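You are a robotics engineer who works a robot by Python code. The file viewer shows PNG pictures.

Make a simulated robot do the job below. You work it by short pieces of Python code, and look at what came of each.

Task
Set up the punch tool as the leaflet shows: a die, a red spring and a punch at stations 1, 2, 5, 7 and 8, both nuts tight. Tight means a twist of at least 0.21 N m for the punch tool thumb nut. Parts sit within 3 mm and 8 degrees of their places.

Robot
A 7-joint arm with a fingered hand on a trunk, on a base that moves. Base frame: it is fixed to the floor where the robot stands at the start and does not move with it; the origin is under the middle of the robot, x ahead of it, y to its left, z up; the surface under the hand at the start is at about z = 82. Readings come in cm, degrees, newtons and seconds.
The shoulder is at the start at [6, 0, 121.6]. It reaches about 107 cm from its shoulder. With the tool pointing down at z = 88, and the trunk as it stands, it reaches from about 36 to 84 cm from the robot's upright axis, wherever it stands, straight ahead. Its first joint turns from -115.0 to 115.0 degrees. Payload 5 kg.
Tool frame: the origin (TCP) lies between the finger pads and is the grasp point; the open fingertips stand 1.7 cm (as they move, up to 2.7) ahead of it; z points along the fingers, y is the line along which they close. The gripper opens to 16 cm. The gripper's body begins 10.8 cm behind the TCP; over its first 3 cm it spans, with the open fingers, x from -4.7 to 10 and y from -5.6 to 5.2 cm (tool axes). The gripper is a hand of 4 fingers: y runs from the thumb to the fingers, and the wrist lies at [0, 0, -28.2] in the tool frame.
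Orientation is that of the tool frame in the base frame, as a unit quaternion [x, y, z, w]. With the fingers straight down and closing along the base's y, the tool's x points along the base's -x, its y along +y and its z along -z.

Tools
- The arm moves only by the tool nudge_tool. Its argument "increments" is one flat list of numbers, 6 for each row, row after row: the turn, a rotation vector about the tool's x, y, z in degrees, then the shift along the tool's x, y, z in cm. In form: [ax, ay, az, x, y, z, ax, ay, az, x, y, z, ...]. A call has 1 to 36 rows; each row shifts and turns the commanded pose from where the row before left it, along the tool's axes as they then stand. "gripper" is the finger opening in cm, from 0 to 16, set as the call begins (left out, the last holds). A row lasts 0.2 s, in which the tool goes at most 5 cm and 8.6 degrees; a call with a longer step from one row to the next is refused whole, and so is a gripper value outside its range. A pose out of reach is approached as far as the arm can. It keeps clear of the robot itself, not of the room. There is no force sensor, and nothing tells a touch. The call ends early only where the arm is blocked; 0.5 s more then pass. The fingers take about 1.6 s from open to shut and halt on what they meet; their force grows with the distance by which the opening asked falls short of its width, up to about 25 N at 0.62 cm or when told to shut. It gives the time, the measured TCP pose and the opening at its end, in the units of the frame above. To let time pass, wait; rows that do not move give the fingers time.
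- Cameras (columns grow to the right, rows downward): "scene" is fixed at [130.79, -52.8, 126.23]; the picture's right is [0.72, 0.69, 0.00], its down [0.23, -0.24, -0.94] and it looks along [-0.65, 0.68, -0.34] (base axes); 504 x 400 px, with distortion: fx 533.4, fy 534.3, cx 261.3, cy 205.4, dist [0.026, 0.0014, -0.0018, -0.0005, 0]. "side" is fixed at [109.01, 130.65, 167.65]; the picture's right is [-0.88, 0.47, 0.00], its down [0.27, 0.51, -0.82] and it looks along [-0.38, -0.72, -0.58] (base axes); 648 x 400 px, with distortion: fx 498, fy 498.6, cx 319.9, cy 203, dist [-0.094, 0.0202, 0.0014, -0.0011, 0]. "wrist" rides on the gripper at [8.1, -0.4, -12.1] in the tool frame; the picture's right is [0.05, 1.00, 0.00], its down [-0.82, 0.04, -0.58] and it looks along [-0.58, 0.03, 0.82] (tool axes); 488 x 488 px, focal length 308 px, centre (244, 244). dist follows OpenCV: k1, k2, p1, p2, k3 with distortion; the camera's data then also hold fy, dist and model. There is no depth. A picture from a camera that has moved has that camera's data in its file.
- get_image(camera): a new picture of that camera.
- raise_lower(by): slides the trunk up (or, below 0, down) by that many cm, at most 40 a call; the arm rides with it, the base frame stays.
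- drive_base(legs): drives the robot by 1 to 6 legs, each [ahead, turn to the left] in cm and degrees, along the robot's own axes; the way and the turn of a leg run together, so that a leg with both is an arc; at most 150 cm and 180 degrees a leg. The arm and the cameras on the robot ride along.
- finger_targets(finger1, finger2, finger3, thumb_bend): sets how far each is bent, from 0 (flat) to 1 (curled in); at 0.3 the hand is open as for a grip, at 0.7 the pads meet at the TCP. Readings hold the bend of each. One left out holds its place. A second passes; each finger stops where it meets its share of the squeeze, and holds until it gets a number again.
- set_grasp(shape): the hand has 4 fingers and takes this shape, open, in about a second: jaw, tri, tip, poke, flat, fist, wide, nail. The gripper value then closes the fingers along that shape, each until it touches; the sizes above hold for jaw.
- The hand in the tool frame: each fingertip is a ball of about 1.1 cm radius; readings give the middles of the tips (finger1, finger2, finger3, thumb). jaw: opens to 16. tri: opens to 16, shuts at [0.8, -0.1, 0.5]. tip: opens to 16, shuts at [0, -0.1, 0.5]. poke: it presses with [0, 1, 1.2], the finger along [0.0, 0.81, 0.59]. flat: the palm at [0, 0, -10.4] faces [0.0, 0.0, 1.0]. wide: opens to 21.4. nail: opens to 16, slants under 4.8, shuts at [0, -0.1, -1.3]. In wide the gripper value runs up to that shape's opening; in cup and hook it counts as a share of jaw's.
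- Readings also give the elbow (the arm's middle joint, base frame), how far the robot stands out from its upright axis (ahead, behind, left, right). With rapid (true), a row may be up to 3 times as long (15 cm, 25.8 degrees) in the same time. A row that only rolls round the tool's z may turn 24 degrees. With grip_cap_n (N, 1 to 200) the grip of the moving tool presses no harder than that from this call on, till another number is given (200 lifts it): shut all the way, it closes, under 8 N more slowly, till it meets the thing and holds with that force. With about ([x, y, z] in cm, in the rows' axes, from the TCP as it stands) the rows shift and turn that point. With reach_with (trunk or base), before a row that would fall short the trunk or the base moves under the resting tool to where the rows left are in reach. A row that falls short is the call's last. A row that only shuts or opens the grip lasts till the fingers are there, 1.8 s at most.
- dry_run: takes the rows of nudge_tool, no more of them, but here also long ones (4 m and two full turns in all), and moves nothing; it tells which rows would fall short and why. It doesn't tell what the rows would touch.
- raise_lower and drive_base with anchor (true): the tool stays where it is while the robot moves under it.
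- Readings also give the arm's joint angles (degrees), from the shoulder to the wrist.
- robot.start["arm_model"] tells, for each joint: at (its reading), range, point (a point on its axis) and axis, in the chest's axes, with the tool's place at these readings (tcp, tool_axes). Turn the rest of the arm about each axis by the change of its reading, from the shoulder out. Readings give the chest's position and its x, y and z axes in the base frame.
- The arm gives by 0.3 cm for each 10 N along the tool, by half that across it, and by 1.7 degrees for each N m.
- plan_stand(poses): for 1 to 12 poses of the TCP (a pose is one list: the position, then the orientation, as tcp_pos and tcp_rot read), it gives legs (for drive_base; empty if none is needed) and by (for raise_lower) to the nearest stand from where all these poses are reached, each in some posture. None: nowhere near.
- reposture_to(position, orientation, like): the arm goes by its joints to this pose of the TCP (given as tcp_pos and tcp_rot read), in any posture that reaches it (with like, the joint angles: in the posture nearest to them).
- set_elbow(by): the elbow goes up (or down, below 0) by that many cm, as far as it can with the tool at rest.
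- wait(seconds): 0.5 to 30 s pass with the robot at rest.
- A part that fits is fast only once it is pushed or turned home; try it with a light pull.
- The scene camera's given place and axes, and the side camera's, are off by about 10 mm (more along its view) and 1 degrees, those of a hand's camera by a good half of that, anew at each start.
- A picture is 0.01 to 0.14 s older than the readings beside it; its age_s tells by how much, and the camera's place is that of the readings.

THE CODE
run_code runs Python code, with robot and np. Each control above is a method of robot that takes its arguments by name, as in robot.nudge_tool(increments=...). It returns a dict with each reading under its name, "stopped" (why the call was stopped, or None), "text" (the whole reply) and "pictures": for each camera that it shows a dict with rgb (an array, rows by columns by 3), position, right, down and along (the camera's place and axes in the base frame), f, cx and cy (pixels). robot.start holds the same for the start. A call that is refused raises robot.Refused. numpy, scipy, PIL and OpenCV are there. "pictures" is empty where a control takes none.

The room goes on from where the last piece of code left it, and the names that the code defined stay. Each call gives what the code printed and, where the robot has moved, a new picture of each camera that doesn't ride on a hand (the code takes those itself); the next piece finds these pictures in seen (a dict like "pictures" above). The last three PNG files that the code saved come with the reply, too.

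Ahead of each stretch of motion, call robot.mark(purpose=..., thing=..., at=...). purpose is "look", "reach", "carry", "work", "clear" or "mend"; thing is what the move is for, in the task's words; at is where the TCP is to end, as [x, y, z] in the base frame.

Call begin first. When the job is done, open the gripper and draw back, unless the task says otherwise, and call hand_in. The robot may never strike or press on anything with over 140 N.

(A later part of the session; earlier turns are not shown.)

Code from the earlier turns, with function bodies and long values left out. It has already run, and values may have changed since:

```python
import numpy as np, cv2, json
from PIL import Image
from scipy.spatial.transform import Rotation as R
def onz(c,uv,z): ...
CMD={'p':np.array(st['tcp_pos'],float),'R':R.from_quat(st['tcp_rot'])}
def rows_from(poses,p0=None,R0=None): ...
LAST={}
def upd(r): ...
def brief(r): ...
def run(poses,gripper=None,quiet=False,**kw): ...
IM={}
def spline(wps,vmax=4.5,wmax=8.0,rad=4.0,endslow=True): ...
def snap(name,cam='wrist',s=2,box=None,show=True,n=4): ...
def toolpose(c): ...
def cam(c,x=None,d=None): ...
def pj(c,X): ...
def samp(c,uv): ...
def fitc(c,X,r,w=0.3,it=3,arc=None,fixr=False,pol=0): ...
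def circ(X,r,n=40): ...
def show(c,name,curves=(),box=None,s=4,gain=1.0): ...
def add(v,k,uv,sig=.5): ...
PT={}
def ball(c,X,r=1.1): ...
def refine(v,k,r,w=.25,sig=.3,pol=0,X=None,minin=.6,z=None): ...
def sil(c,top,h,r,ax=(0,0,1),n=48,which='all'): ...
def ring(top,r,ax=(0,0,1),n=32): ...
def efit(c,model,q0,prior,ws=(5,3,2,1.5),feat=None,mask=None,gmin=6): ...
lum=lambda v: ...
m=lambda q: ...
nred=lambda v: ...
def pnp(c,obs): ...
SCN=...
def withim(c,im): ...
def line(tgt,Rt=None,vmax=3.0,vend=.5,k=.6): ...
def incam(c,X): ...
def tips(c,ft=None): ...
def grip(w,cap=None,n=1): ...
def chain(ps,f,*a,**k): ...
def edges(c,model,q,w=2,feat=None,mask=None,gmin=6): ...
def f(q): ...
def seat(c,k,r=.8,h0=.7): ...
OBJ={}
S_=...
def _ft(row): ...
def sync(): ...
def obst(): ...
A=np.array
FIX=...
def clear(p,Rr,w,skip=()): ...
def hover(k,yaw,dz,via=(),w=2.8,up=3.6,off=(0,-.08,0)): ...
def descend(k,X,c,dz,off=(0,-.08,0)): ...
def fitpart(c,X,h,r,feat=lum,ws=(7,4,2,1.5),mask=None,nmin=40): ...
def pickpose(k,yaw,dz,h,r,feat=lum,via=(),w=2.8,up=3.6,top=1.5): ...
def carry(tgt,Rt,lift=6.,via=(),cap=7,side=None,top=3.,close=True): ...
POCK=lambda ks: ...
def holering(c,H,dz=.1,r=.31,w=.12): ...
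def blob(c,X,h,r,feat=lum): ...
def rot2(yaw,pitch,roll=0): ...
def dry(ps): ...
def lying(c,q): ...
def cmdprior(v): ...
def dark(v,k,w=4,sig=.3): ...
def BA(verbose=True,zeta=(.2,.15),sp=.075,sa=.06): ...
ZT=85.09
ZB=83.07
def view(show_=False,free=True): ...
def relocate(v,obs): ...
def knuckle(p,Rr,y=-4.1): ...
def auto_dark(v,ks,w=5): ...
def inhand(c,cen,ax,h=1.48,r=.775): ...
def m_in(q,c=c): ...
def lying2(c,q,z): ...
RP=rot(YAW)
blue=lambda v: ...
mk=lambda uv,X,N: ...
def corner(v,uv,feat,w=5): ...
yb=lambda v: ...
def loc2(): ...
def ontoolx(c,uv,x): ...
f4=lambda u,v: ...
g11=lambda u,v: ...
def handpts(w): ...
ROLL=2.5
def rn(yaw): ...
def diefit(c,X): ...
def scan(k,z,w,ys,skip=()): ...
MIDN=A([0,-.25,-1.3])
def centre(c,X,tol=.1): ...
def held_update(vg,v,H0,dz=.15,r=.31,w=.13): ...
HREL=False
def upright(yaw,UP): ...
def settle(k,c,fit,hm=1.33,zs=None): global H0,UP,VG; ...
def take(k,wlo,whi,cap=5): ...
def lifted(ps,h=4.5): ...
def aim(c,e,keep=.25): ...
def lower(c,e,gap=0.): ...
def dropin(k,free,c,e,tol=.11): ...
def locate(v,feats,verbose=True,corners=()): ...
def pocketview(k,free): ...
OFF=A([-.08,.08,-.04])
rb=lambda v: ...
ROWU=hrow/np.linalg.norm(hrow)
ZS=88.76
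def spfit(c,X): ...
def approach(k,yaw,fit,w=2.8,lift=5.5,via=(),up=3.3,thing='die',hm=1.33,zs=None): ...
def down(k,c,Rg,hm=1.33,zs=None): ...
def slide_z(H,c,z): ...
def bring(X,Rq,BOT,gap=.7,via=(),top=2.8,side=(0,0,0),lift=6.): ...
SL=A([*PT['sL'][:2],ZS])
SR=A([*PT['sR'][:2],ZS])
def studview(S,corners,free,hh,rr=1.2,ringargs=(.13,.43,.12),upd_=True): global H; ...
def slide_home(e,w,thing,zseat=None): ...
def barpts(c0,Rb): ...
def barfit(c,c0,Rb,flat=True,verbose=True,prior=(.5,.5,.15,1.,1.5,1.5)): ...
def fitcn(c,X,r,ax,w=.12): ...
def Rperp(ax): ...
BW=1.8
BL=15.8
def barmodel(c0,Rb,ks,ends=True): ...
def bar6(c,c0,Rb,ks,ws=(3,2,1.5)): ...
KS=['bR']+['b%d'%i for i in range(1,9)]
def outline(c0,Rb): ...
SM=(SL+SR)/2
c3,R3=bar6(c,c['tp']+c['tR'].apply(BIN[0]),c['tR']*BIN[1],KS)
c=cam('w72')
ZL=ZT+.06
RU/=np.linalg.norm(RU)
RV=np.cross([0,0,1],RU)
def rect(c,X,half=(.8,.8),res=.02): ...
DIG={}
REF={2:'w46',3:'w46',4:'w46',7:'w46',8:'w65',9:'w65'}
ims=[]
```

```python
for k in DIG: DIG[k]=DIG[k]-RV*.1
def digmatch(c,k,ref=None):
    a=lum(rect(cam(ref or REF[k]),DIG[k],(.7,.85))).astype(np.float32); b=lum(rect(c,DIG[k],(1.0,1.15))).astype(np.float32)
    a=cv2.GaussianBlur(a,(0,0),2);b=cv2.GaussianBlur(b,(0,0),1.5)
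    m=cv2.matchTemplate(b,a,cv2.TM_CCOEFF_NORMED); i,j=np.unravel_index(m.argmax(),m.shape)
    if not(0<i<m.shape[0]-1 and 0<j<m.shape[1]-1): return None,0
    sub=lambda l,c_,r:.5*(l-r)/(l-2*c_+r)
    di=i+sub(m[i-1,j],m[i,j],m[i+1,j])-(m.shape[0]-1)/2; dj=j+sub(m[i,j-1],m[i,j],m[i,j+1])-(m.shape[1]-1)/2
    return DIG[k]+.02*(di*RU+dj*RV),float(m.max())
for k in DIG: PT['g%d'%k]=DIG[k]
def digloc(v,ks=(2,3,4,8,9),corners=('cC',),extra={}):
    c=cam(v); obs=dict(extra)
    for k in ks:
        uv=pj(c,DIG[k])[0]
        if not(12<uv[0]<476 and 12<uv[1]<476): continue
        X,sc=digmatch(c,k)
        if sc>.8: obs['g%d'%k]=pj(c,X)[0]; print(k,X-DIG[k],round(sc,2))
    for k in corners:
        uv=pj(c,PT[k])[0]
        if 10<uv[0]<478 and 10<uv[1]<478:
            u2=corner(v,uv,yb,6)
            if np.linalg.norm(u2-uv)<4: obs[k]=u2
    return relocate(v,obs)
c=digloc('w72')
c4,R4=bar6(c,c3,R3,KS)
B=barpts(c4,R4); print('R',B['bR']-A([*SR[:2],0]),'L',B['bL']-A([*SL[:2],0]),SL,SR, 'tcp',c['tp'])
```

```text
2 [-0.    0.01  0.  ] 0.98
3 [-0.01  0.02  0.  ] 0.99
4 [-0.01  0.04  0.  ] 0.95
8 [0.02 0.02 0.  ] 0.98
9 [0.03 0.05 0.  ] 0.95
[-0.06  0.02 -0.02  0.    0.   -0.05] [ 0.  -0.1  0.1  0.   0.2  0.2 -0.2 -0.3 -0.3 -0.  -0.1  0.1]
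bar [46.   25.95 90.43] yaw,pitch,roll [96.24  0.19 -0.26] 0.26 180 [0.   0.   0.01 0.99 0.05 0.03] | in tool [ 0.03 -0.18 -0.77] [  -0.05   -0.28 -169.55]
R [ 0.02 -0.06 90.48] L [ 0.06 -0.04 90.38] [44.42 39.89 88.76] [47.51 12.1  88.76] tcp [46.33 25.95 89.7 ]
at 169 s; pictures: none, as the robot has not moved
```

```python
e=A([c4[0]-SM[0],c4[1]-SM[1],0]); print(e)
p=CMD['p']-e
robot.mark(purpose='carry',thing='guide bar',at=[float(p[0]),float(p[1]),float(p[2]-3.1)])
Rq2=R.from_euler('z',.08,degrees=True)*CMD['R']
r=run([(p+[0,0,-z],Rq2) for z in (.3,.55,.8,1.05,1.3)])
v=view(); c=digloc(v)
c5,R5=bar6(c,c['tp']+c['tR'].apply([.03,-.18,-.77]),R4,KS)
B=barpts(c5,R5); print('R',B['bR']-A([*SR[:2],0]),'L',B['bL']-A([*SL[:2],0]), 'tcp',c['tp'])
show(c,'a.png',[outline(c5,R5)],None,2,1.4)
```

```text
[ 0.04 -0.05  0.  ]
t 170.1 tcp [46.19, 25.99, 88.4] rpy [ 10.64  -0.02 -83.65] w 2.64 stopped None J [53.6, 30.9, 0.6, 132.9, 18.0, 7.1, -34.2]
w73 cmd-meas [-0.06  0.16 -0.11] [ 0.12 -0.17  0.11]
2 [-0.06  0.02  0.  ] 0.97
3 [-0.05  0.04  0.  ] 0.96
4 [-0.06  0.06  0.  ] 0.93
8 [-0.03  0.06  0.  ] 0.98
9 [-0.03  0.09  0.  ] 0.95
[ 0.06  0.02  0.01  0.    0.   -0.03] [ 0.1 -0.1  0.1  0.   0.1  0.2 -0.3 -0.2 -0.3 -0.   0.1  0.1]
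bar [45.98 25.97 89.12] yaw,pitch,roll [96.32  0.09 -0.15] 0.25 180 [0.   0.   0.01 0.96 0.04 0.03] | in tool [ 0.03 -0.18 -0.77] [  -0.1    -0.09 -169.46]
R [ 0.01 -0.03 89.15] L [ 0.02 -0.02 89.1 ] tcp [46.29 25.98 88.4 ]
at 170 s; pictures: scene, side, a.png
```

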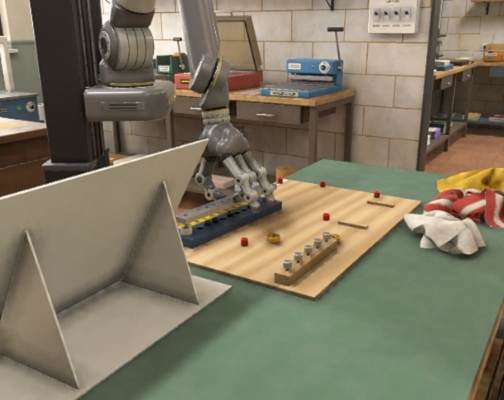

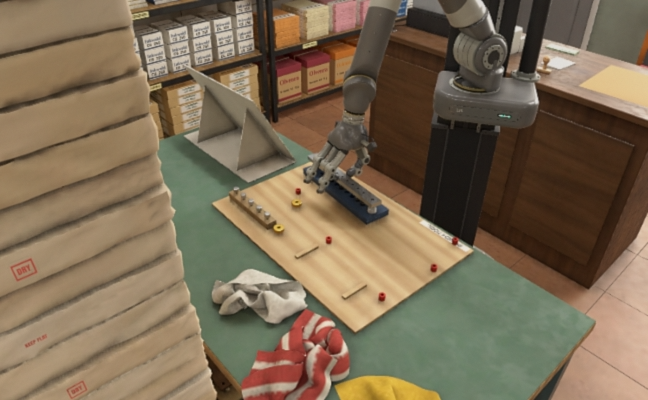

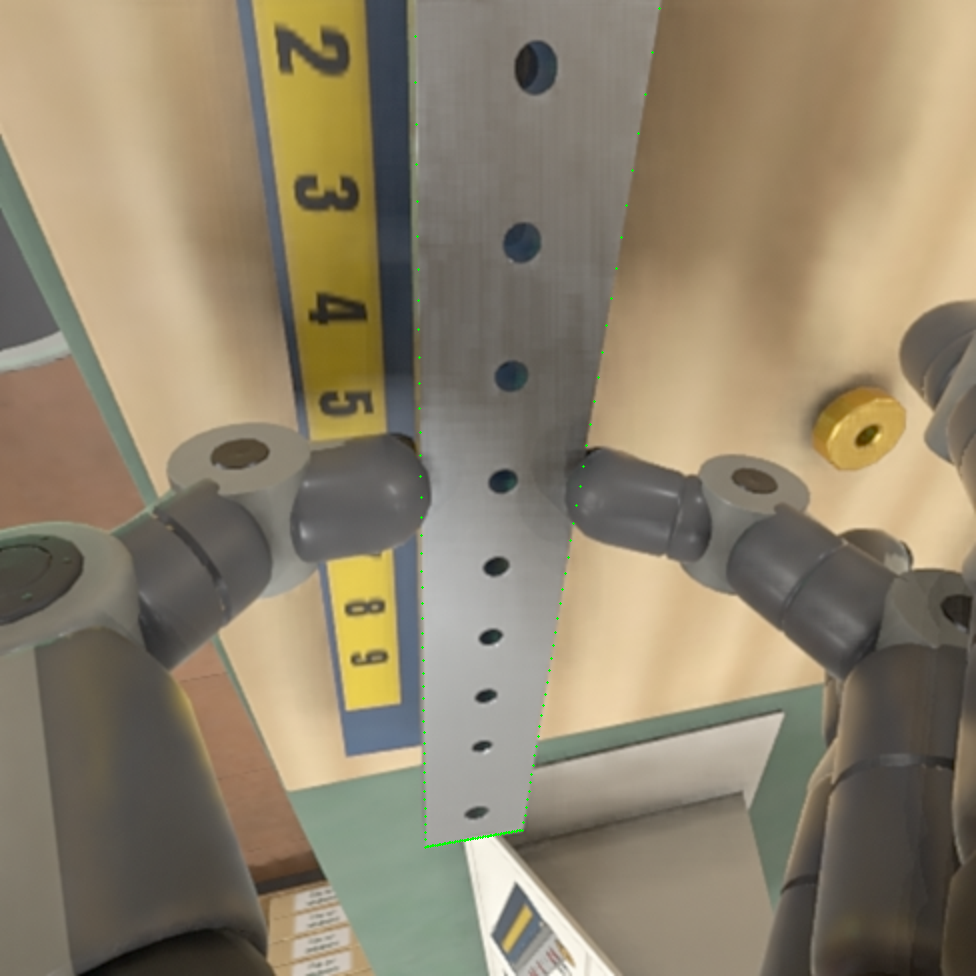

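```python
p=CMD['p']; dz=c5[2]-87.29-.03
r=run(line(p-[0,0,dz],vmax=.6,vend=.25))
v=view(); c=digloc(v)
c6,R6=bar6(c,c['tp']+c['tR'].apply([.03,-.18,-.77]),R5,KS)
B=barpts(c6,R6); print('R',B['bR']-A([*SR[:2],0]),'L',B['bL']-A([*SL[:2],0]), 'tcp',c['tp'])
show(c,'a.png',[outline(c6,R6)],None,2,1.4)
print(r['text'])
print(OFF,ROLL,HREL)
```

```text
t 171.1 tcp [46.11, 26.2, 87.4] rpy [ 11.05  -0.12 -83.74] w 3.08 stopped None J [54.7, 32.5, 1.8, 132.7, 18.6, 5.0, -33.9]
w74 cmd-meas [-0.05 -0.11 -1.  ] [0.13 0.18 0.12]
2 [0.02 0.18 0.  ] 0.97
3 [0.03 0.18 0.  ] 0.95
4 [0.02 0.2  0.  ] 0.93
8 [0.05 0.16 0.  ] 0.98
9 [0.05 0.18 0.  ] 0.95
[-0.03 -0.19  0.   -0.    0.   -0.03] [ 0.1 -0.  -0.  -0.   0.2  0.4 -0.2 -0.3 -0.2 -0.1  0.   0.2]
bar [45.96 26.04 88.45] yaw,pitch,roll [96.13 -0.18 -6.32] 0.24 129 [0.   0.   0.01 1.43 0.06 0.04] | in tool [ 0.03 -0.04 -1.  ] [   0.15    0.19 -175.28]
R [-0.06  0.03 88.41] L [ 0.05  0.05 88.5 ] tcp [46.2  26.04 87.48]
t: 171.1
tcp_pos: [46.11, 26.2, 87.4]
tcp_rot: [0.664, 0.741, 0.071, 0.065]
gripper_width: 3.08
shape: nail
bend: [0.27, 0.69, 0.24, 0.51]
fingertips: [[2.88, 9.39, 0.38], [0.06, 2.44, -1.23], [-3.05, 9.85, 0.31], [0.01, -2.76, -1.64]]
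joint angles: [54.7, 32.5, 1.8, 132.7, 18.6, 5.0, -33.9]
elbow: [27.14, 26.59, 151.79]
joints allow a turn about the tool's z of: [270.0, -230.0]
trunk travel left (down, up): [-82.5, 16.5]
robot x, y, heading: [-0.95, 25.49, 46.4]
stands out: [43.7, 30.2, 34.5, 44.1]
chest position: [-1.17, 25.5, 121.48]
chest axes: [[0.6884, 0.7254, 0.0008], [-0.7254, 0.6884, -0.0009], [-0.0012, 0.0, 1.0]]
[-0.08  0.08 -0.04] 2.5 False
at 171 s; pictures: scene, side, a.png
```

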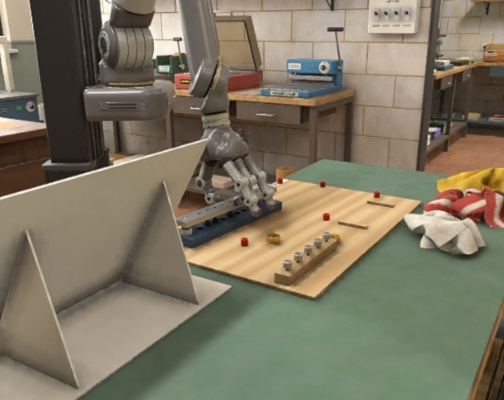

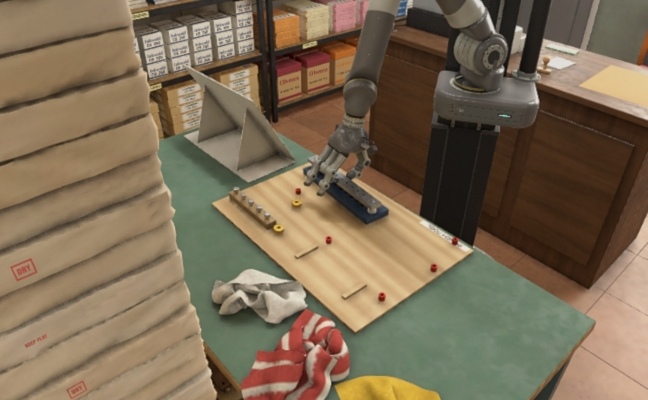

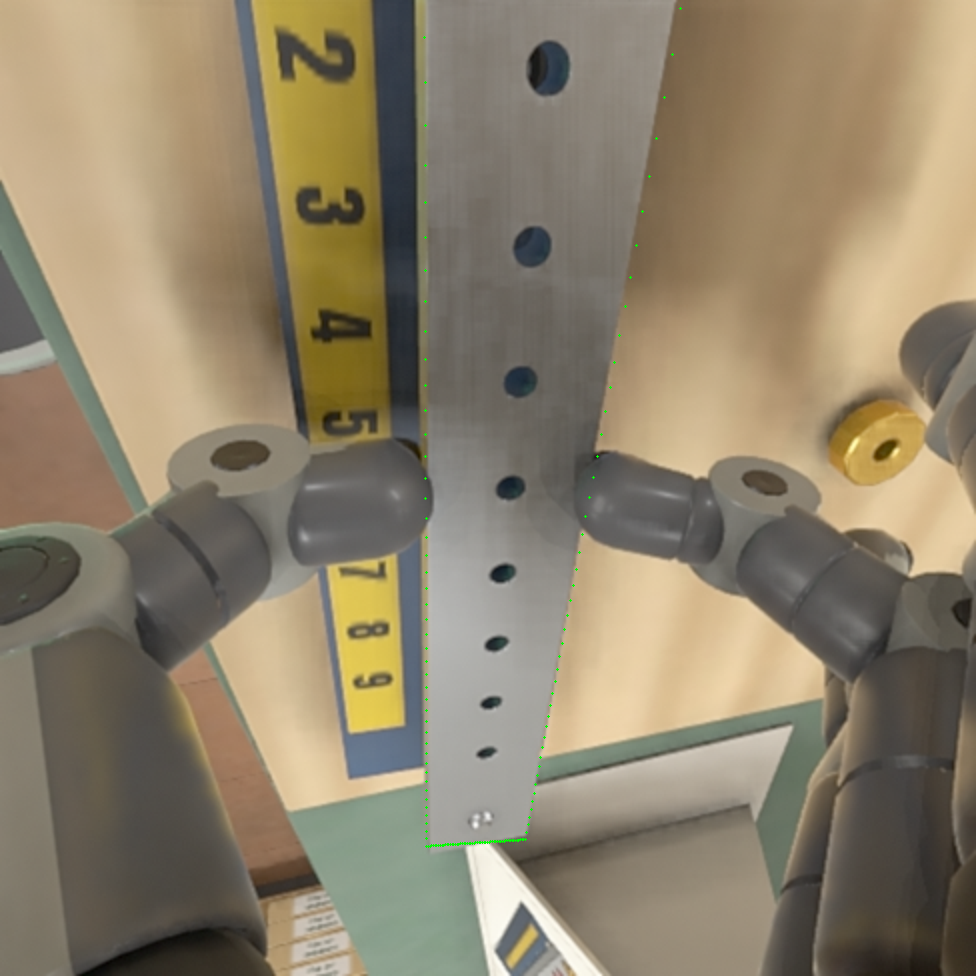

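```python
p=CMD['p']
robot.mark(purpose='mend',thing='guide bar',at=[float(p[0]),float(p[1]),float(p[2]+1.05)])
r=run([(p+[0,0,z],CMD['R']) for z in (.5,.85,1.05)])
def barlook(cp,Rp,sh=True):
    v=view(free=False); c=digloc(v)
    cc,RR=bar6(c,cp,Rp,KS,ws=(5,3,2,1.5))
    B=barpts(cc,RR); print('R',B['bR']-A([*SR[:2],0]),'L',B['bL']-A([*SL[:2],0]), 'tcp',c['tp'],'cmd',CMD['p'],LAST['fingertips'])
    if sh: show(c,'a.png',[outline(cc,RR)]+[circ(x,.32) for x in B.values()],None,2,1.4)
    return c,cc,RR
c,c7,R7=barlook(c6,R6)
```

```text
t 172.1 tcp [46.24, 26.03, 87.5] rpy [ 10.64  -0.02 -83.65] w 2.66 stopped None J [54.4, 32.3, 1.5, 132.7, 18.3, 5.6, -34.0]
w75 cmd-meas [-0.21  0.1   0.08] [ 0.07 -0.13  0.1 ]
2 [0.09 0.   0.  ] 0.96
3 [0.1  0.02 0.  ] 0.94
4 [0.09 0.05 0.  ] 0.94
8 [0.11 0.05 0.  ] 0.98
9 [0.11 0.08 0.  ] 0.95
[-0.1  -0.01  0.06  0.    0.   -0.02] [ 0.  -0.2  0.   0.1  0.1  0.4 -0.3 -0.3 -0.2 -0.   0.1  0.2]
bar [45.98 26.01 88.27] yaw,pitch,roll [96.39 -0.15  0.59] 0.25 174 [0.   0.   0.01 1.04 0.06 0.03] | in tool [ 0.03 -0.16 -0.8 ] [  -0.11    0.11 -168.67]
R [ 0.03  0.01 88.23] L [ 0.    0.01 88.3 ] tcp [46.29 26.01 87.51] cmd [46.17 26.12 87.53] [[2.88, 9.39, 0.38], [0.01, 2.29, -1.16], [-3.05, 9.85, 0.31], [0.03, -2.9, -1.41]]
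at 172 s; pictures: scene, side, a.png
```

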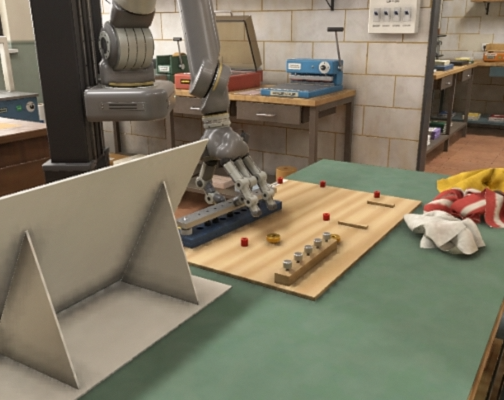

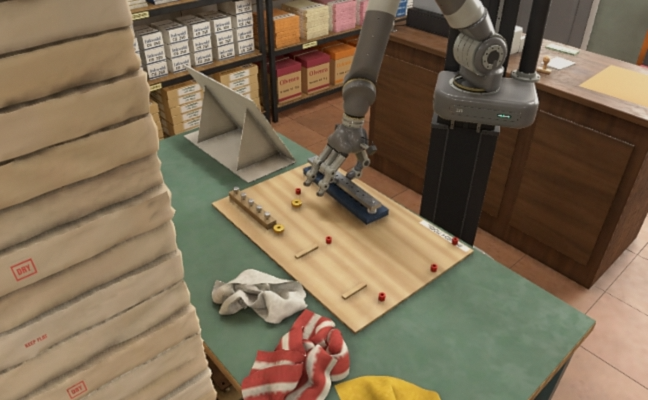

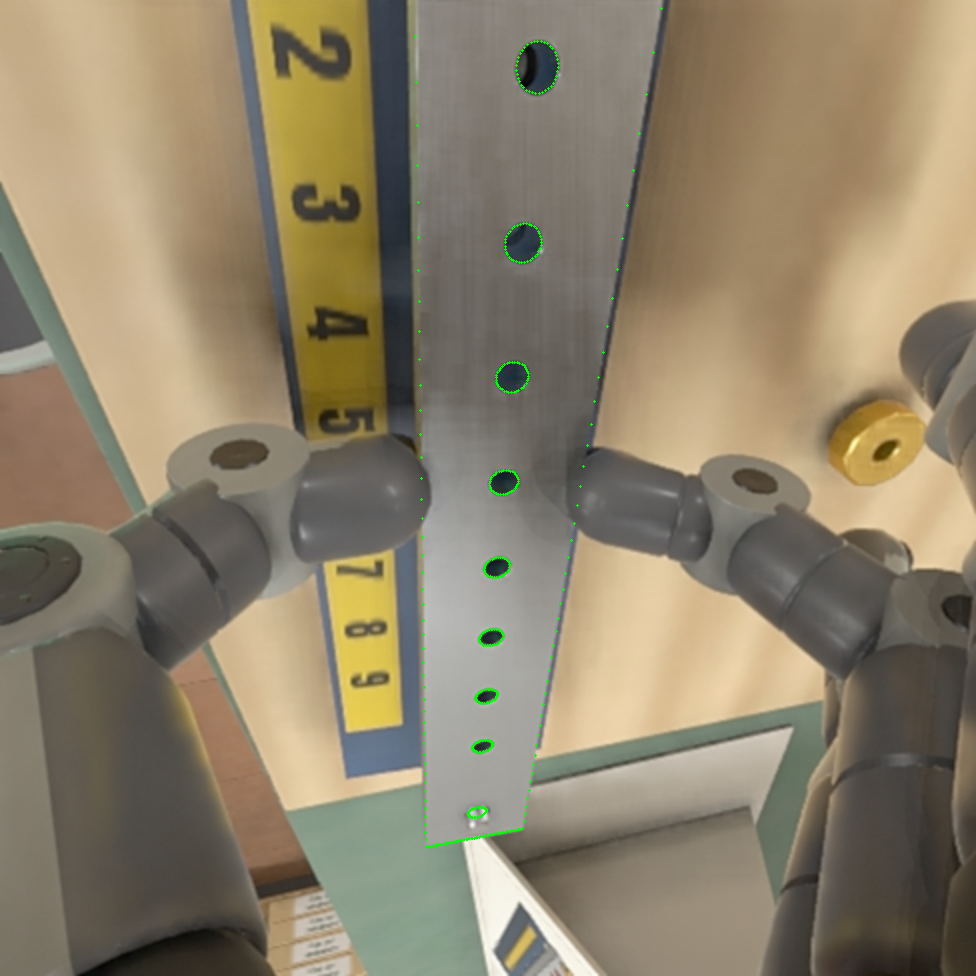

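```python
p=CMD['p']+[-.01,0,0]
robot.mark(purpose='carry',thing='guide bar',at=[float(p[0]),float(p[1]),float(p[2]-1.0)])
r=run([(p+[0,0,-z],CMD['R']) for z in (.12,.24,.36,.48)])
c,c8,R8=barlook(c7-[0,0,.45],R7)
```

```text
t 173.2 tcp [46.07, 26.05, 87.1] rpy [ 10.9    0.05 -83.72] w 2.63 stopped None J [54.8, 32.9, 1.9, 132.6, 18.5, 4.9, -33.9]
w76 cmd-meas [-0.15  0.16 -0.15] [ 0.19 -0.21  0.08]
2 [ 0.07 -0.03  0.  ] 0.94
3 [ 0.06 -0.02  0.  ] 0.94
4 [ 0.06 -0.02  0.  ] 0.95
8 [ 0.1  -0.13  0.  ] 0.98
9 [ 0.1  -0.14  0.  ] 0.95
[-0.07  0.01 -0.08  0.03  0.   -0.02] [-0.1 -0.6  0.1  0.4  0.2  0.6 -0.3 -0.3 -0.3 -0.1  0.1 -0.1]
bar [45.93 25.98 87.87] yaw,pitch,roll [96.32 -0.01  0.48] 0.25 173 [0.   0.   0.01 1.01 0.06 0.03] | in tool [ 0.03 -0.16 -0.8 ] [  -0.03    0.03 -168.87]
R [-0.04 -0.02 87.86] L [-0.02 -0.01 87.87] tcp [46.24 25.98 87.11] cmd [46.16 26.12 87.05] [[2.88, 9.39, 0.38], [0.01, 2.29, -1.16], [-3.05, 9.85, 0.31], [0.03, -2.9, -1.41]]
at 173 s; pictures: scene, side, a.png
```

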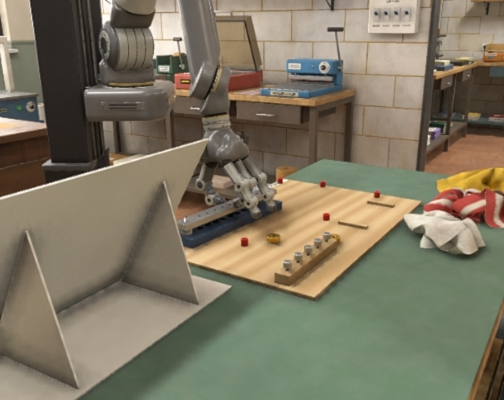

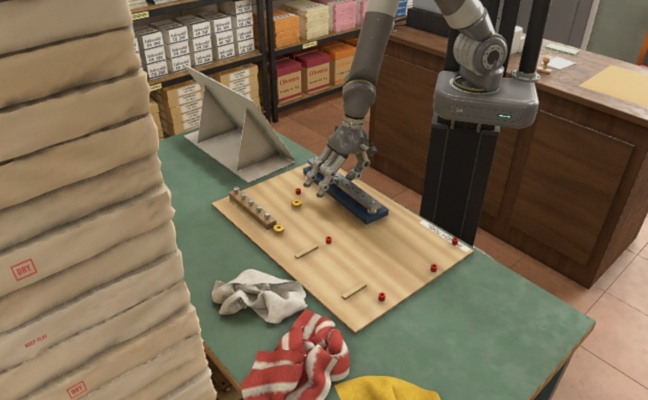

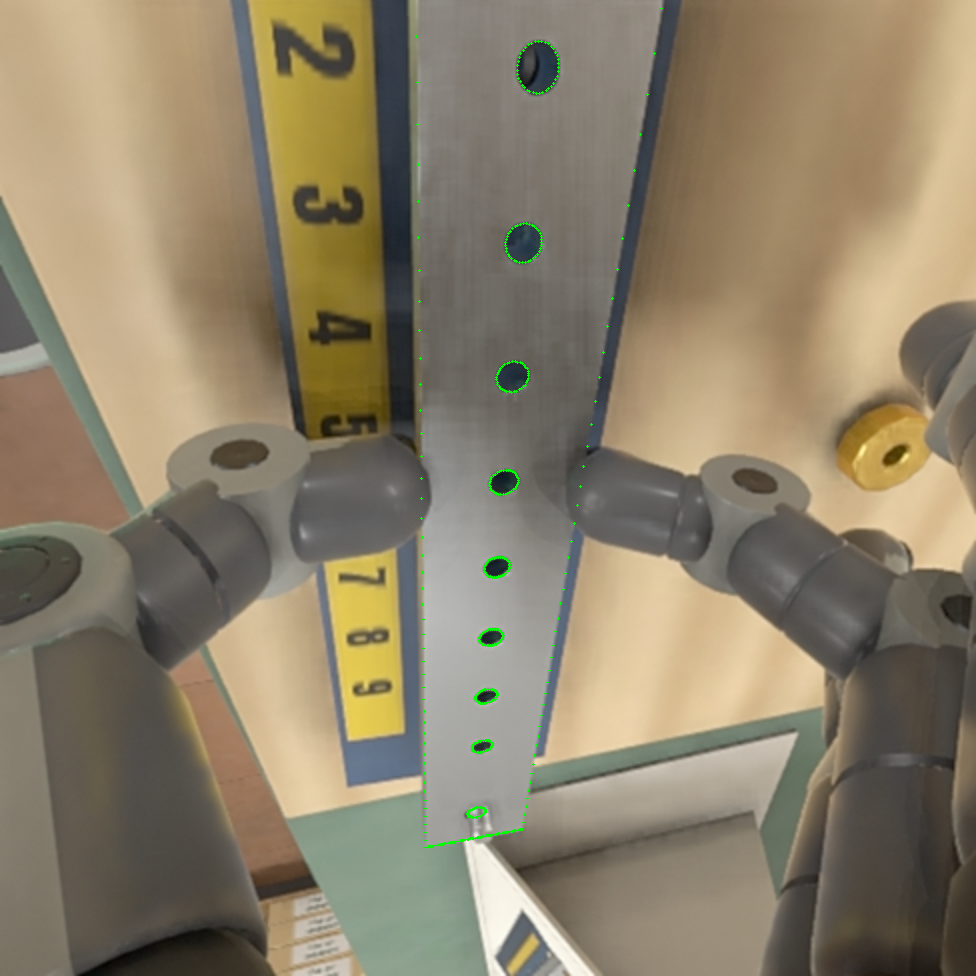

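```python
p=CMD['p']+[.02,.01,0]
r=run([(p+[0,0,-z],CMD['R']) for z in (.14,.28,.42,.54,.64)])
c,c9,R9=barlook(c8-[0,0,.58],R8)
```

```text
t 174.3 tcp [46.21, 26.02, 86.73] rpy [ 10.98  -0.03 -83.73] w 2.72 stopped None J [55.2, 33.6, 2.2, 132.4, 18.6, 4.2, -33.8]
w77 cmd-meas [ 0.01  0.16 -0.45] [0.22 0.13 0.12]
2 [-0.07 -0.03  0.  ] 0.89
3 [-0.08 -0.    0.  ] 0.95
4 [-0.08 -0.    0.  ] 0.94
8 [-0.04 -0.12  0.  ] 0.98
9 [-0.04 -0.12  0.  ] 0.95
[ 0.07  0.01 -0.07  0.04  0.   -0.02] [-0.1 -0.9  0.2  0.6  0.2  0.7 -0.2 -0.2 -0.2 -0.1  0.1 -0.2]
bar [45.95 25.97 87.58] yaw,pitch,roll [96.3   0.    0.69] 0.25 174 [0.   0.   0.01 0.99 0.05 0.03] | in tool [ 0.03 -0.13 -0.84] [  -0.04    0.08 -168.32]
R [-0.03 -0.03 87.58] L [-0.   -0.02 87.58] tcp [46.24 25.97 86.79] cmd [46.18 26.13 86.41] [[2.88, 9.39, 0.38], [0.01, 2.29, -1.16], [-3.05, 9.85, 0.31], [0.03, -2.9, -1.41]]
at 174 s; pictures: scene, side, a.png
```

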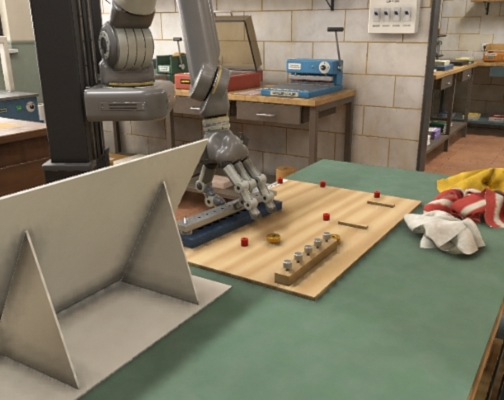

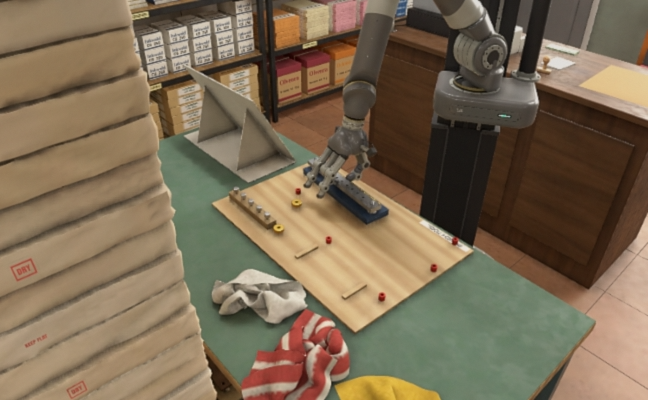

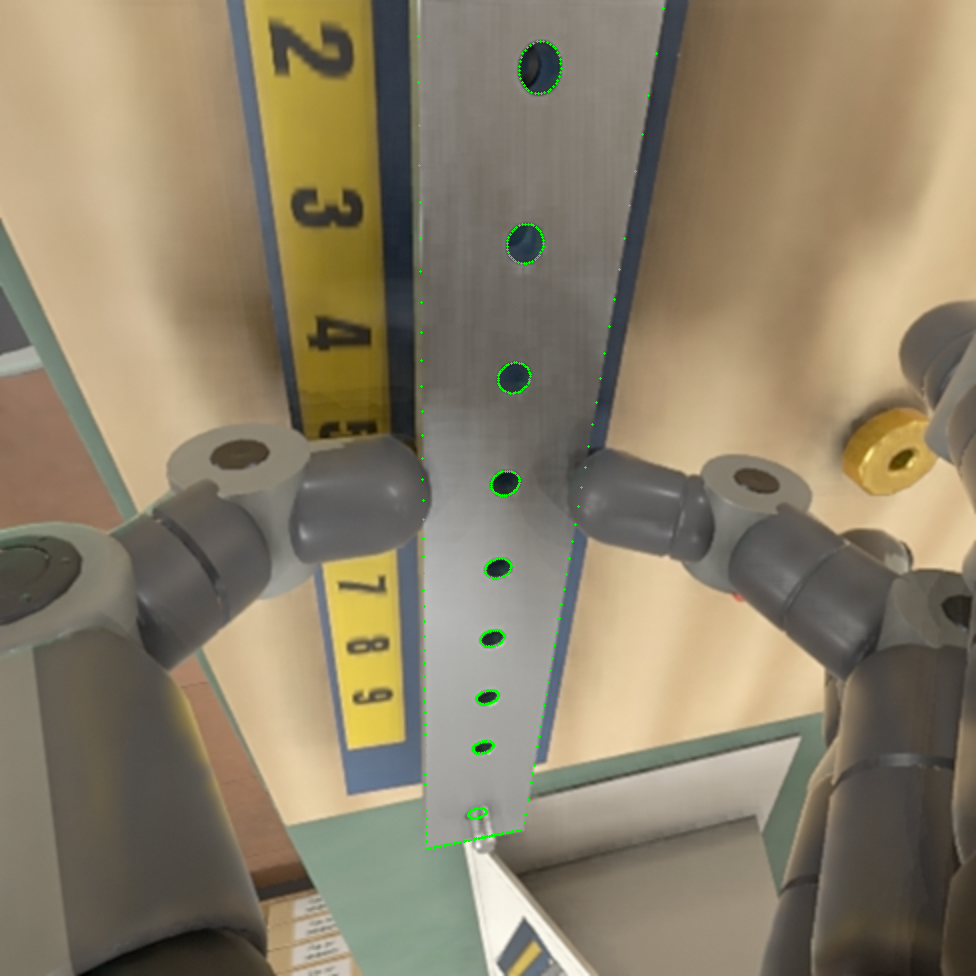

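```python
IM['w77']['d']=np.zeros(6)
c=digloc('w77',ks=(3,4,8,9)); c=digloc('w77',ks=(3,4,8,9))
c9,R9=bar6(c,c9,R9,KS); print(c['tp'])
a=show(c,None,[circ([*SR[:2],ZS],.3),circ([*SR[:2],c9[2]],.4)],(215,390,275,445),10,1.0)
b=snap('sc77','scene',show=False,n=6); s=snap('sd77','side',show=False,n=6)
i1=show(withim(SCN,b),None,[],(165,190,290,260),8,1.3)
i2=show(withim(S_,s),None,[circ([*SL[:2],z],1.2,12) for z in (ZT,)],(345,185,400,230),16,1.3)
Image.fromarray(a).save('a.png');Image.fromarray(i1).save('b.png');Image.fromarray(i2).save('c.png')
```

```text
3 [-0.08 -0.    0.  ] 0.95
4 [-0.08 -0.    0.  ] 0.94
8 [-0.04 -0.12  0.  ] 0.98
9 [-0.04 -0.12  0.  ] 0.95
[ 0.07 -0.03 -0.11  0.01 -0.   -0.03] [ 0.1 -0.1  0.1  0.3 -0.2 -0.2 -0.2  0.   0.1 -0.1]
3 [-0.   -0.01  0.  ] 0.94
4 [-0.01  0.01  0.  ] 0.94
8 [ 0.01 -0.02  0.  ] 0.98
9 [0.02 0.   0.  ] 0.95
[ 0.07 -0.03 -0.11  0.01 -0.   -0.03] [ 0.1 -0.1  0.2  0.3 -0.2 -0.2 -0.2  0.   0.1 -0.1]
bar [45.95 25.94 87.55] yaw,pitch,roll [96.29  0.03  0.75] 0.25 174 [0.   0.   0.01 0.98 0.05 0.03] | in tool [ 0.03 -0.13 -0.84] [  -0.04    0.09 -168.26]
[46.25 25.94 86.75]
at 174 s; pictures: a.png, b.png, c.png
```

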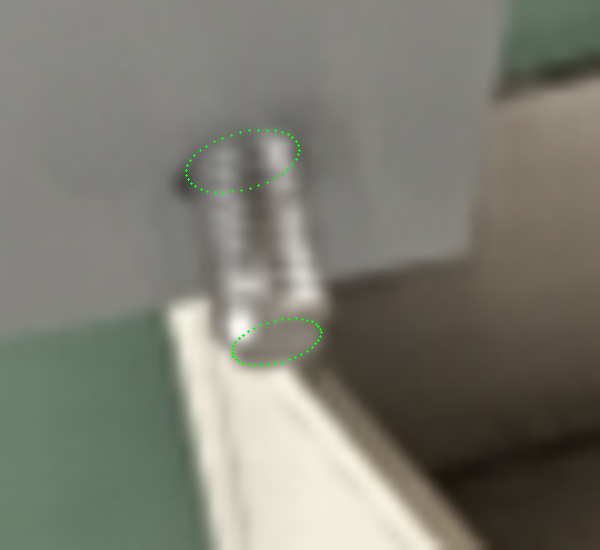

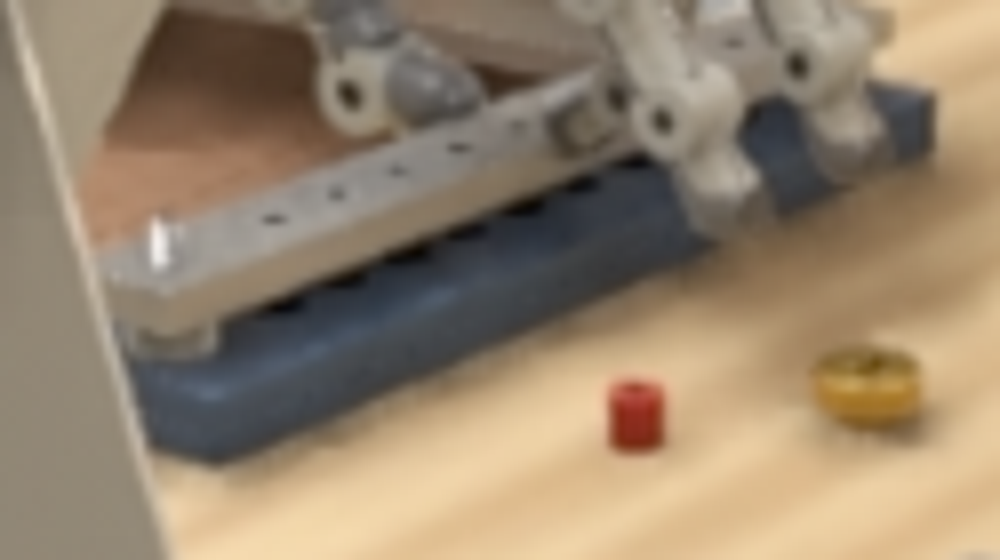

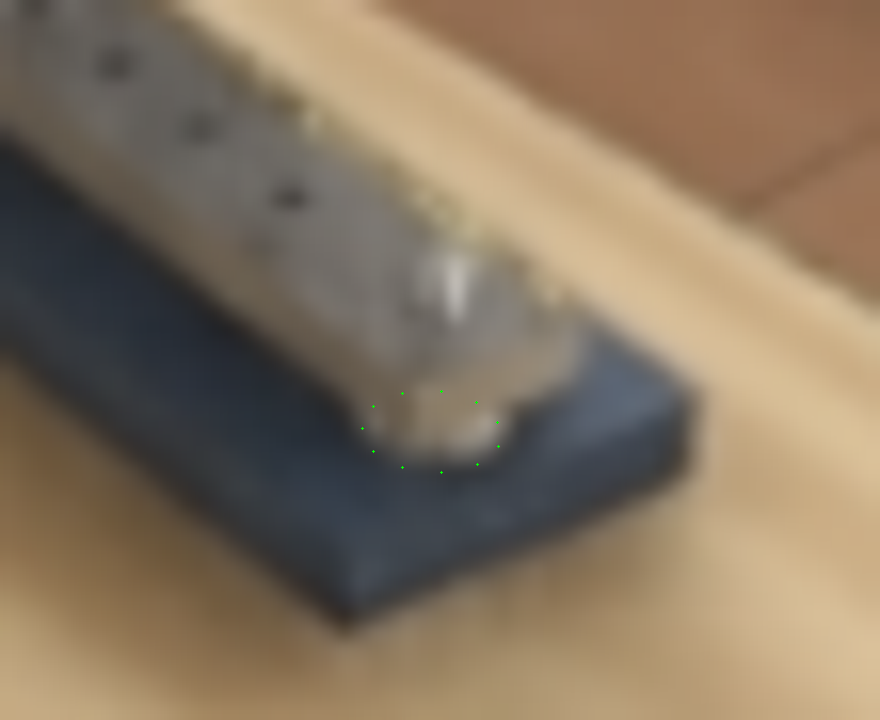

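```python
c=cam('w46')
show(c,'a.png',[],(420,30,488,80),14,1.3)
T=onz(c,(448.7,58.7),84.08); print(T)
for th in (.8,1.0,1.2,1.4): print(th,pj(c,T-[0,0,th]))
cs=withim(SCN,b)
e=np.vstack([c9+R9.apply(A([t,-BW,-z])) for t in np.linspace(-BL,-5,20) for z in (0,1.0,1.25)])
show(cs,'b.png',[e,circ([*SR[:2],ZT],1.2,24)],(175,205,235,250),16,1.3)
```

```text
[52.84 33.21 84.08]
0.8 [[436.66  56.99]]
1.0 [[433.84  56.59]]
1.2 [[431.11  56.2 ]]
1.4 [[428.44  55.82]]
at 174 s; pictures: a.png, b.png
```

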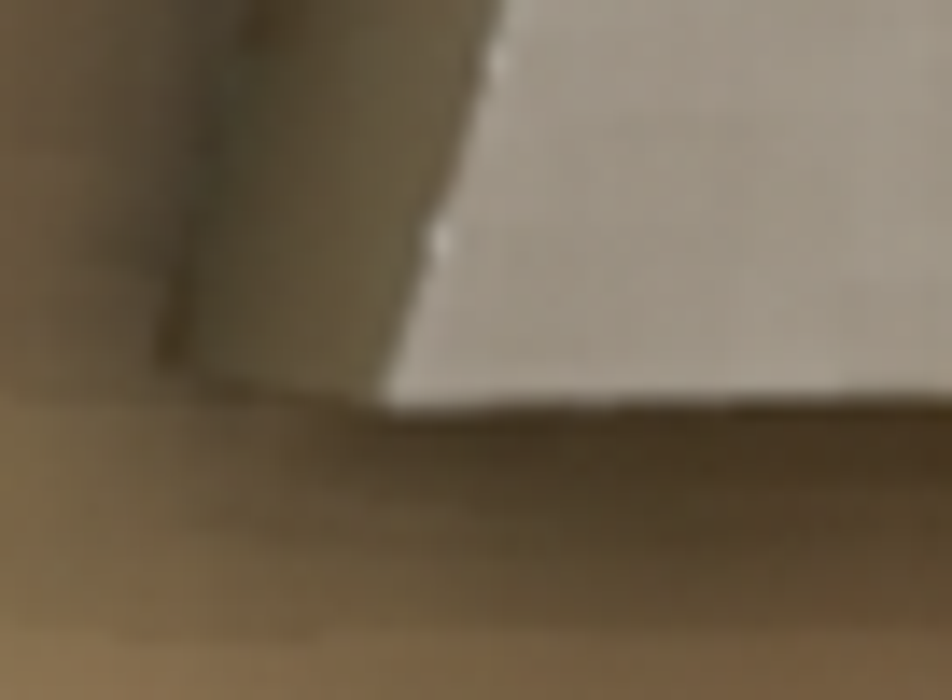

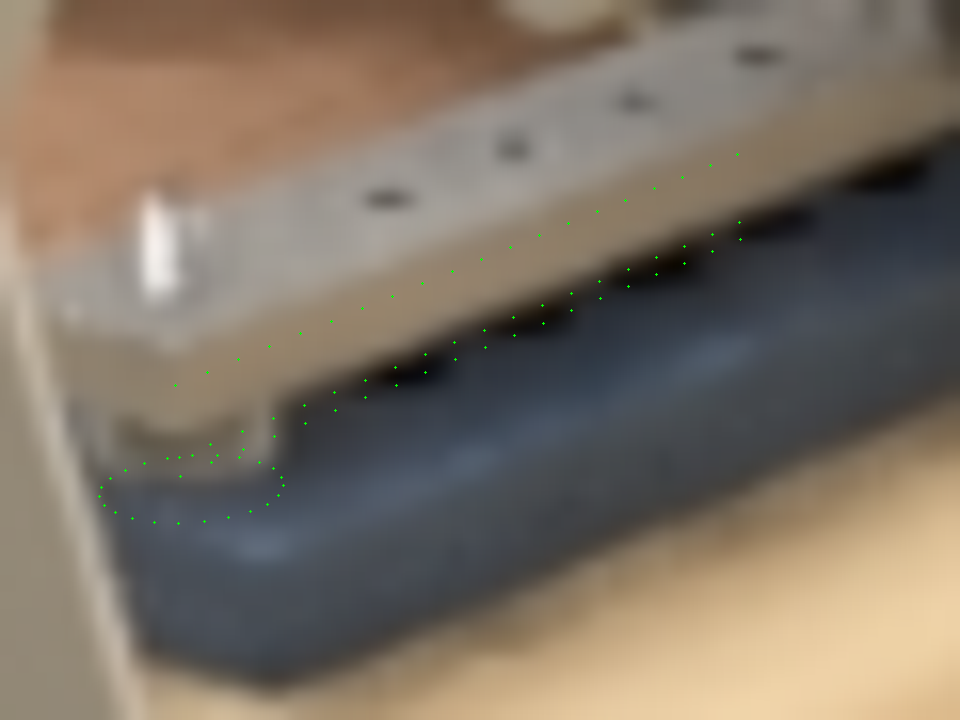

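```python
ZBAR=87.53
del FIX['bar']
for k in ['D8','D2','D7','D5','D1','SPL','SPR']: del FIX[k]
FIX['bar']=(SL[:2].copy(),SR[:2].copy(),2.1,ZBAR)
FIX['sL']=(SL[:2].copy(),SL[:2].copy(),.4,ZS);FIX['sR']=(SR[:2].copy(),SR[:2].copy(),.4,ZS)
HREL=True
scan('n1',ZB,4.2,range(-40,50,10))
scan('n2',ZB,4.2,range(-180,180,15))
Rg=rn(5); t=A([*OBJ['n1'][:2],ZB+1.25+3.3])-Rg.apply(MIDN)+OFF; p=CMD['p']
ps=spline([(p+[0,0,5.5],CMD['R']),(t+[0,0,4],Rg),(t,Rg)],rad=3)
print([clear(q,r_,4.6) for q,r_ in ps])
ps=chain(ps,spline,[(t+[0,0,4],Rg),(A([*SL[:2],91]),rn(85))])
dry(ps[:36])
print(robot.start['arm_model'])
```

```text
n1 [(-40, -1.1, 'n2'), (-30, -1.1, 'n2'), (-20, -0.7, 'r5'), (-10, -0.4, 'r5'), (0, 0.4, 'r5'), (10, 1.3, 'r5'), (20, 2.3, 'r5'), (30, 1.5, 'base'), (40, -0.2, 'base')]
n2 [(-180, -1.3, 'p3'), (-165, -1.1, 'rack'), (-150, -1.3, 'p3'), (-135, -1.1, 'rack'), (-120, -0.8, 'rack'), (-105, 0.0, 'rack'), (-90, 0.8, 'rack'), (-75, 1.5, 'rack'), (-60, 1.6, 'rack'), (-45, 0.9, 'rack'), (-30, 0.1, 'rack'), (-15, -1.0, 'st1'), (0, -1.5, 'rack'), (15, -1.5, 'rack'), (30, -1.5, 'rack'), (45, -1.3, 'rack'), (60, -0.9, 'rack'), (75, -0.1, 'rack'), (90, 0.7, 'rack'), (105, 0.1, 'n1'), (120, -1.1, 'n1'), (135, -0.2, 'n1'), (150, -1.1, 'n1'), (165, -0.7, 'rack')]
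[(2.7, 'bar'), (3.4, 'bar'), (3.6, 'bar'), (3.5, 'bar'), (3.4, 'bar'), (3.4, 'bar'), (3.6, 'bar'), (4.0, 'bar'), (4.8, 'bar'), (6.1, 'bar'), (6.1, 'r5'), (6.1, 'r5'), (5.3, 'n1'), (3.3, 'n1'), (2.4, 'n1')]
27 every row is in reach
fingertips at the last pose, as now bent (base frame): [[34.8, 37.7, 91.0], [42.2, 40.0, 92.3], [34.9, 43.7, 91.1], [47.4, 39.6, 92.2]]
{'at': [-38.25, 17.59, 30.38, 99.25, -31.57, 77.64, -40.48], 'range': [[-112.0, 112.0], [-18.0, 155.0], [-147.0, 147.0], [2.0, 147.0], [-164.0, 164.0], [-164.0, 164.0], [-172.0, 172.0]], 'point': [[6.0, -0.02, -9.99], [6.0, -0.02, 0.01], [8.75, 2.14, 11.07], [16.49, 10.79, 35.86], [21.28, 22.97, 34.25], [29.04, 46.08, 23.28], [29.04, 46.09, 16.28]], 'axis': [[0.0, 0.0002, -1.0], [-0.6191, 0.7853, 0.0001], [0.2373, 0.1869, 0.9533], [-0.9127, 0.3789, 0.1529], [0.2901, 0.8646, -0.4103], [-0.6587, 0.5623, -0.4999], [0.0, 0.0004, -1.0]], 'slides': [False, False, False, False, False, False, False], 'tcp': [29.04, 46.09, -4.89], 'tool_axes': [[-1.0, -0.0001, 0.0], [-0.0001, 1.0, 0.0004], [0.0, 0.0004, -1.0]]}
at 174 s; pictures: scene, side
```

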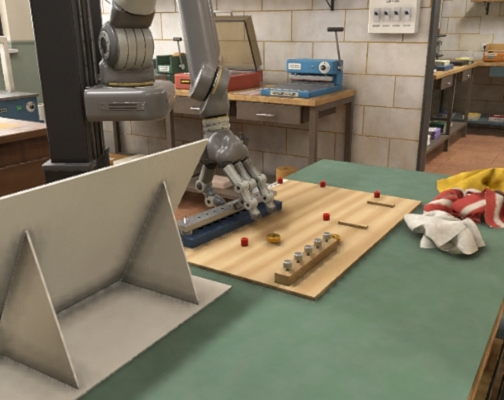

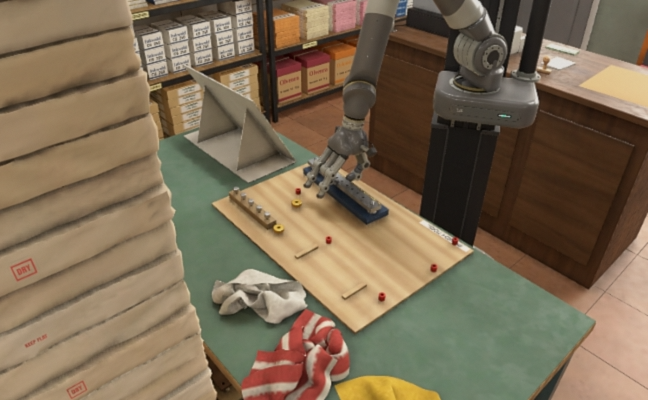

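```python
p=CMD['p']
robot.mark(purpose='clear',thing='guide bar',at=[float(p[0]),float(p[1]),float(p[2]+.3)])
r=run([(p+[0,0,.25],CMD['R'])],gripper=4.6)
r=grip(4.6); print(r['fingertips'])
assert r['gripper_width']>4.2
Rg=rn(18); t=A([*OBJ['n1'][:2],ZB+1.25+3.3])-Rg.apply(MIDN)+OFF; p=CMD['p']
robot.mark(purpose='reach',thing='thumb nut',at=[float(x) for x in t-[0,0,3.3]])
ps=[(p+[0,0,z],CMD['R']) for z in (.8,2.2)]
ps=chain(ps,spline,[(p+[0,0,5.5],CMD['R']),(t+[0,0,4],Rg),(t,Rg)],rad=3)
r=run(ps+ps[-1:])
v=view(); c=cam(v)
show(c,'a.png',[circ(OBJ['n1'],1.5),circ(OBJ['n1'],.4)],None,2,1.3)
uv=pj(c,OBJ['n1'])[0]
show(c,'b.png',[],(uv[0]-45,uv[1]-45,uv[0]+45,uv[1]+45),10,1.2)
```

```text
t 175.0 tcp [46.15, 26.02, 86.59] rpy [ 10.9    0.05 -83.72] w 3.07 stopped None J [55.3, 33.7, 2.3, 132.4, 18.6, 4.1, -33.8]
t 175.8 tcp [46.14, 26.01, 86.45] rpy [ 10.73   0.05 -83.64] w 4.79 stopped None J [55.2, 33.8, 2.3, 132.5, 18.7, 4.0, -33.7]
[[3.06, 12.39, -1.38], [0.01, 3.44, -1.17], [-2.94, 11.36, -0.62], [0.01, -3.65, -1.4]]
t 179.8 tcp [60.24, 25.34, 86.16] rpy [ 2.5   0.42 17.73] w 4.78 stopped None J [63.8, 50.2, 15.7, 95.6, -27.6, 43.9, -113.2]
w78 cmd-meas [-0.08  0.03  0.12] [ 0.07 -0.32  0.24]
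at 180 s; pictures: scene, side, a.png, b.png
```

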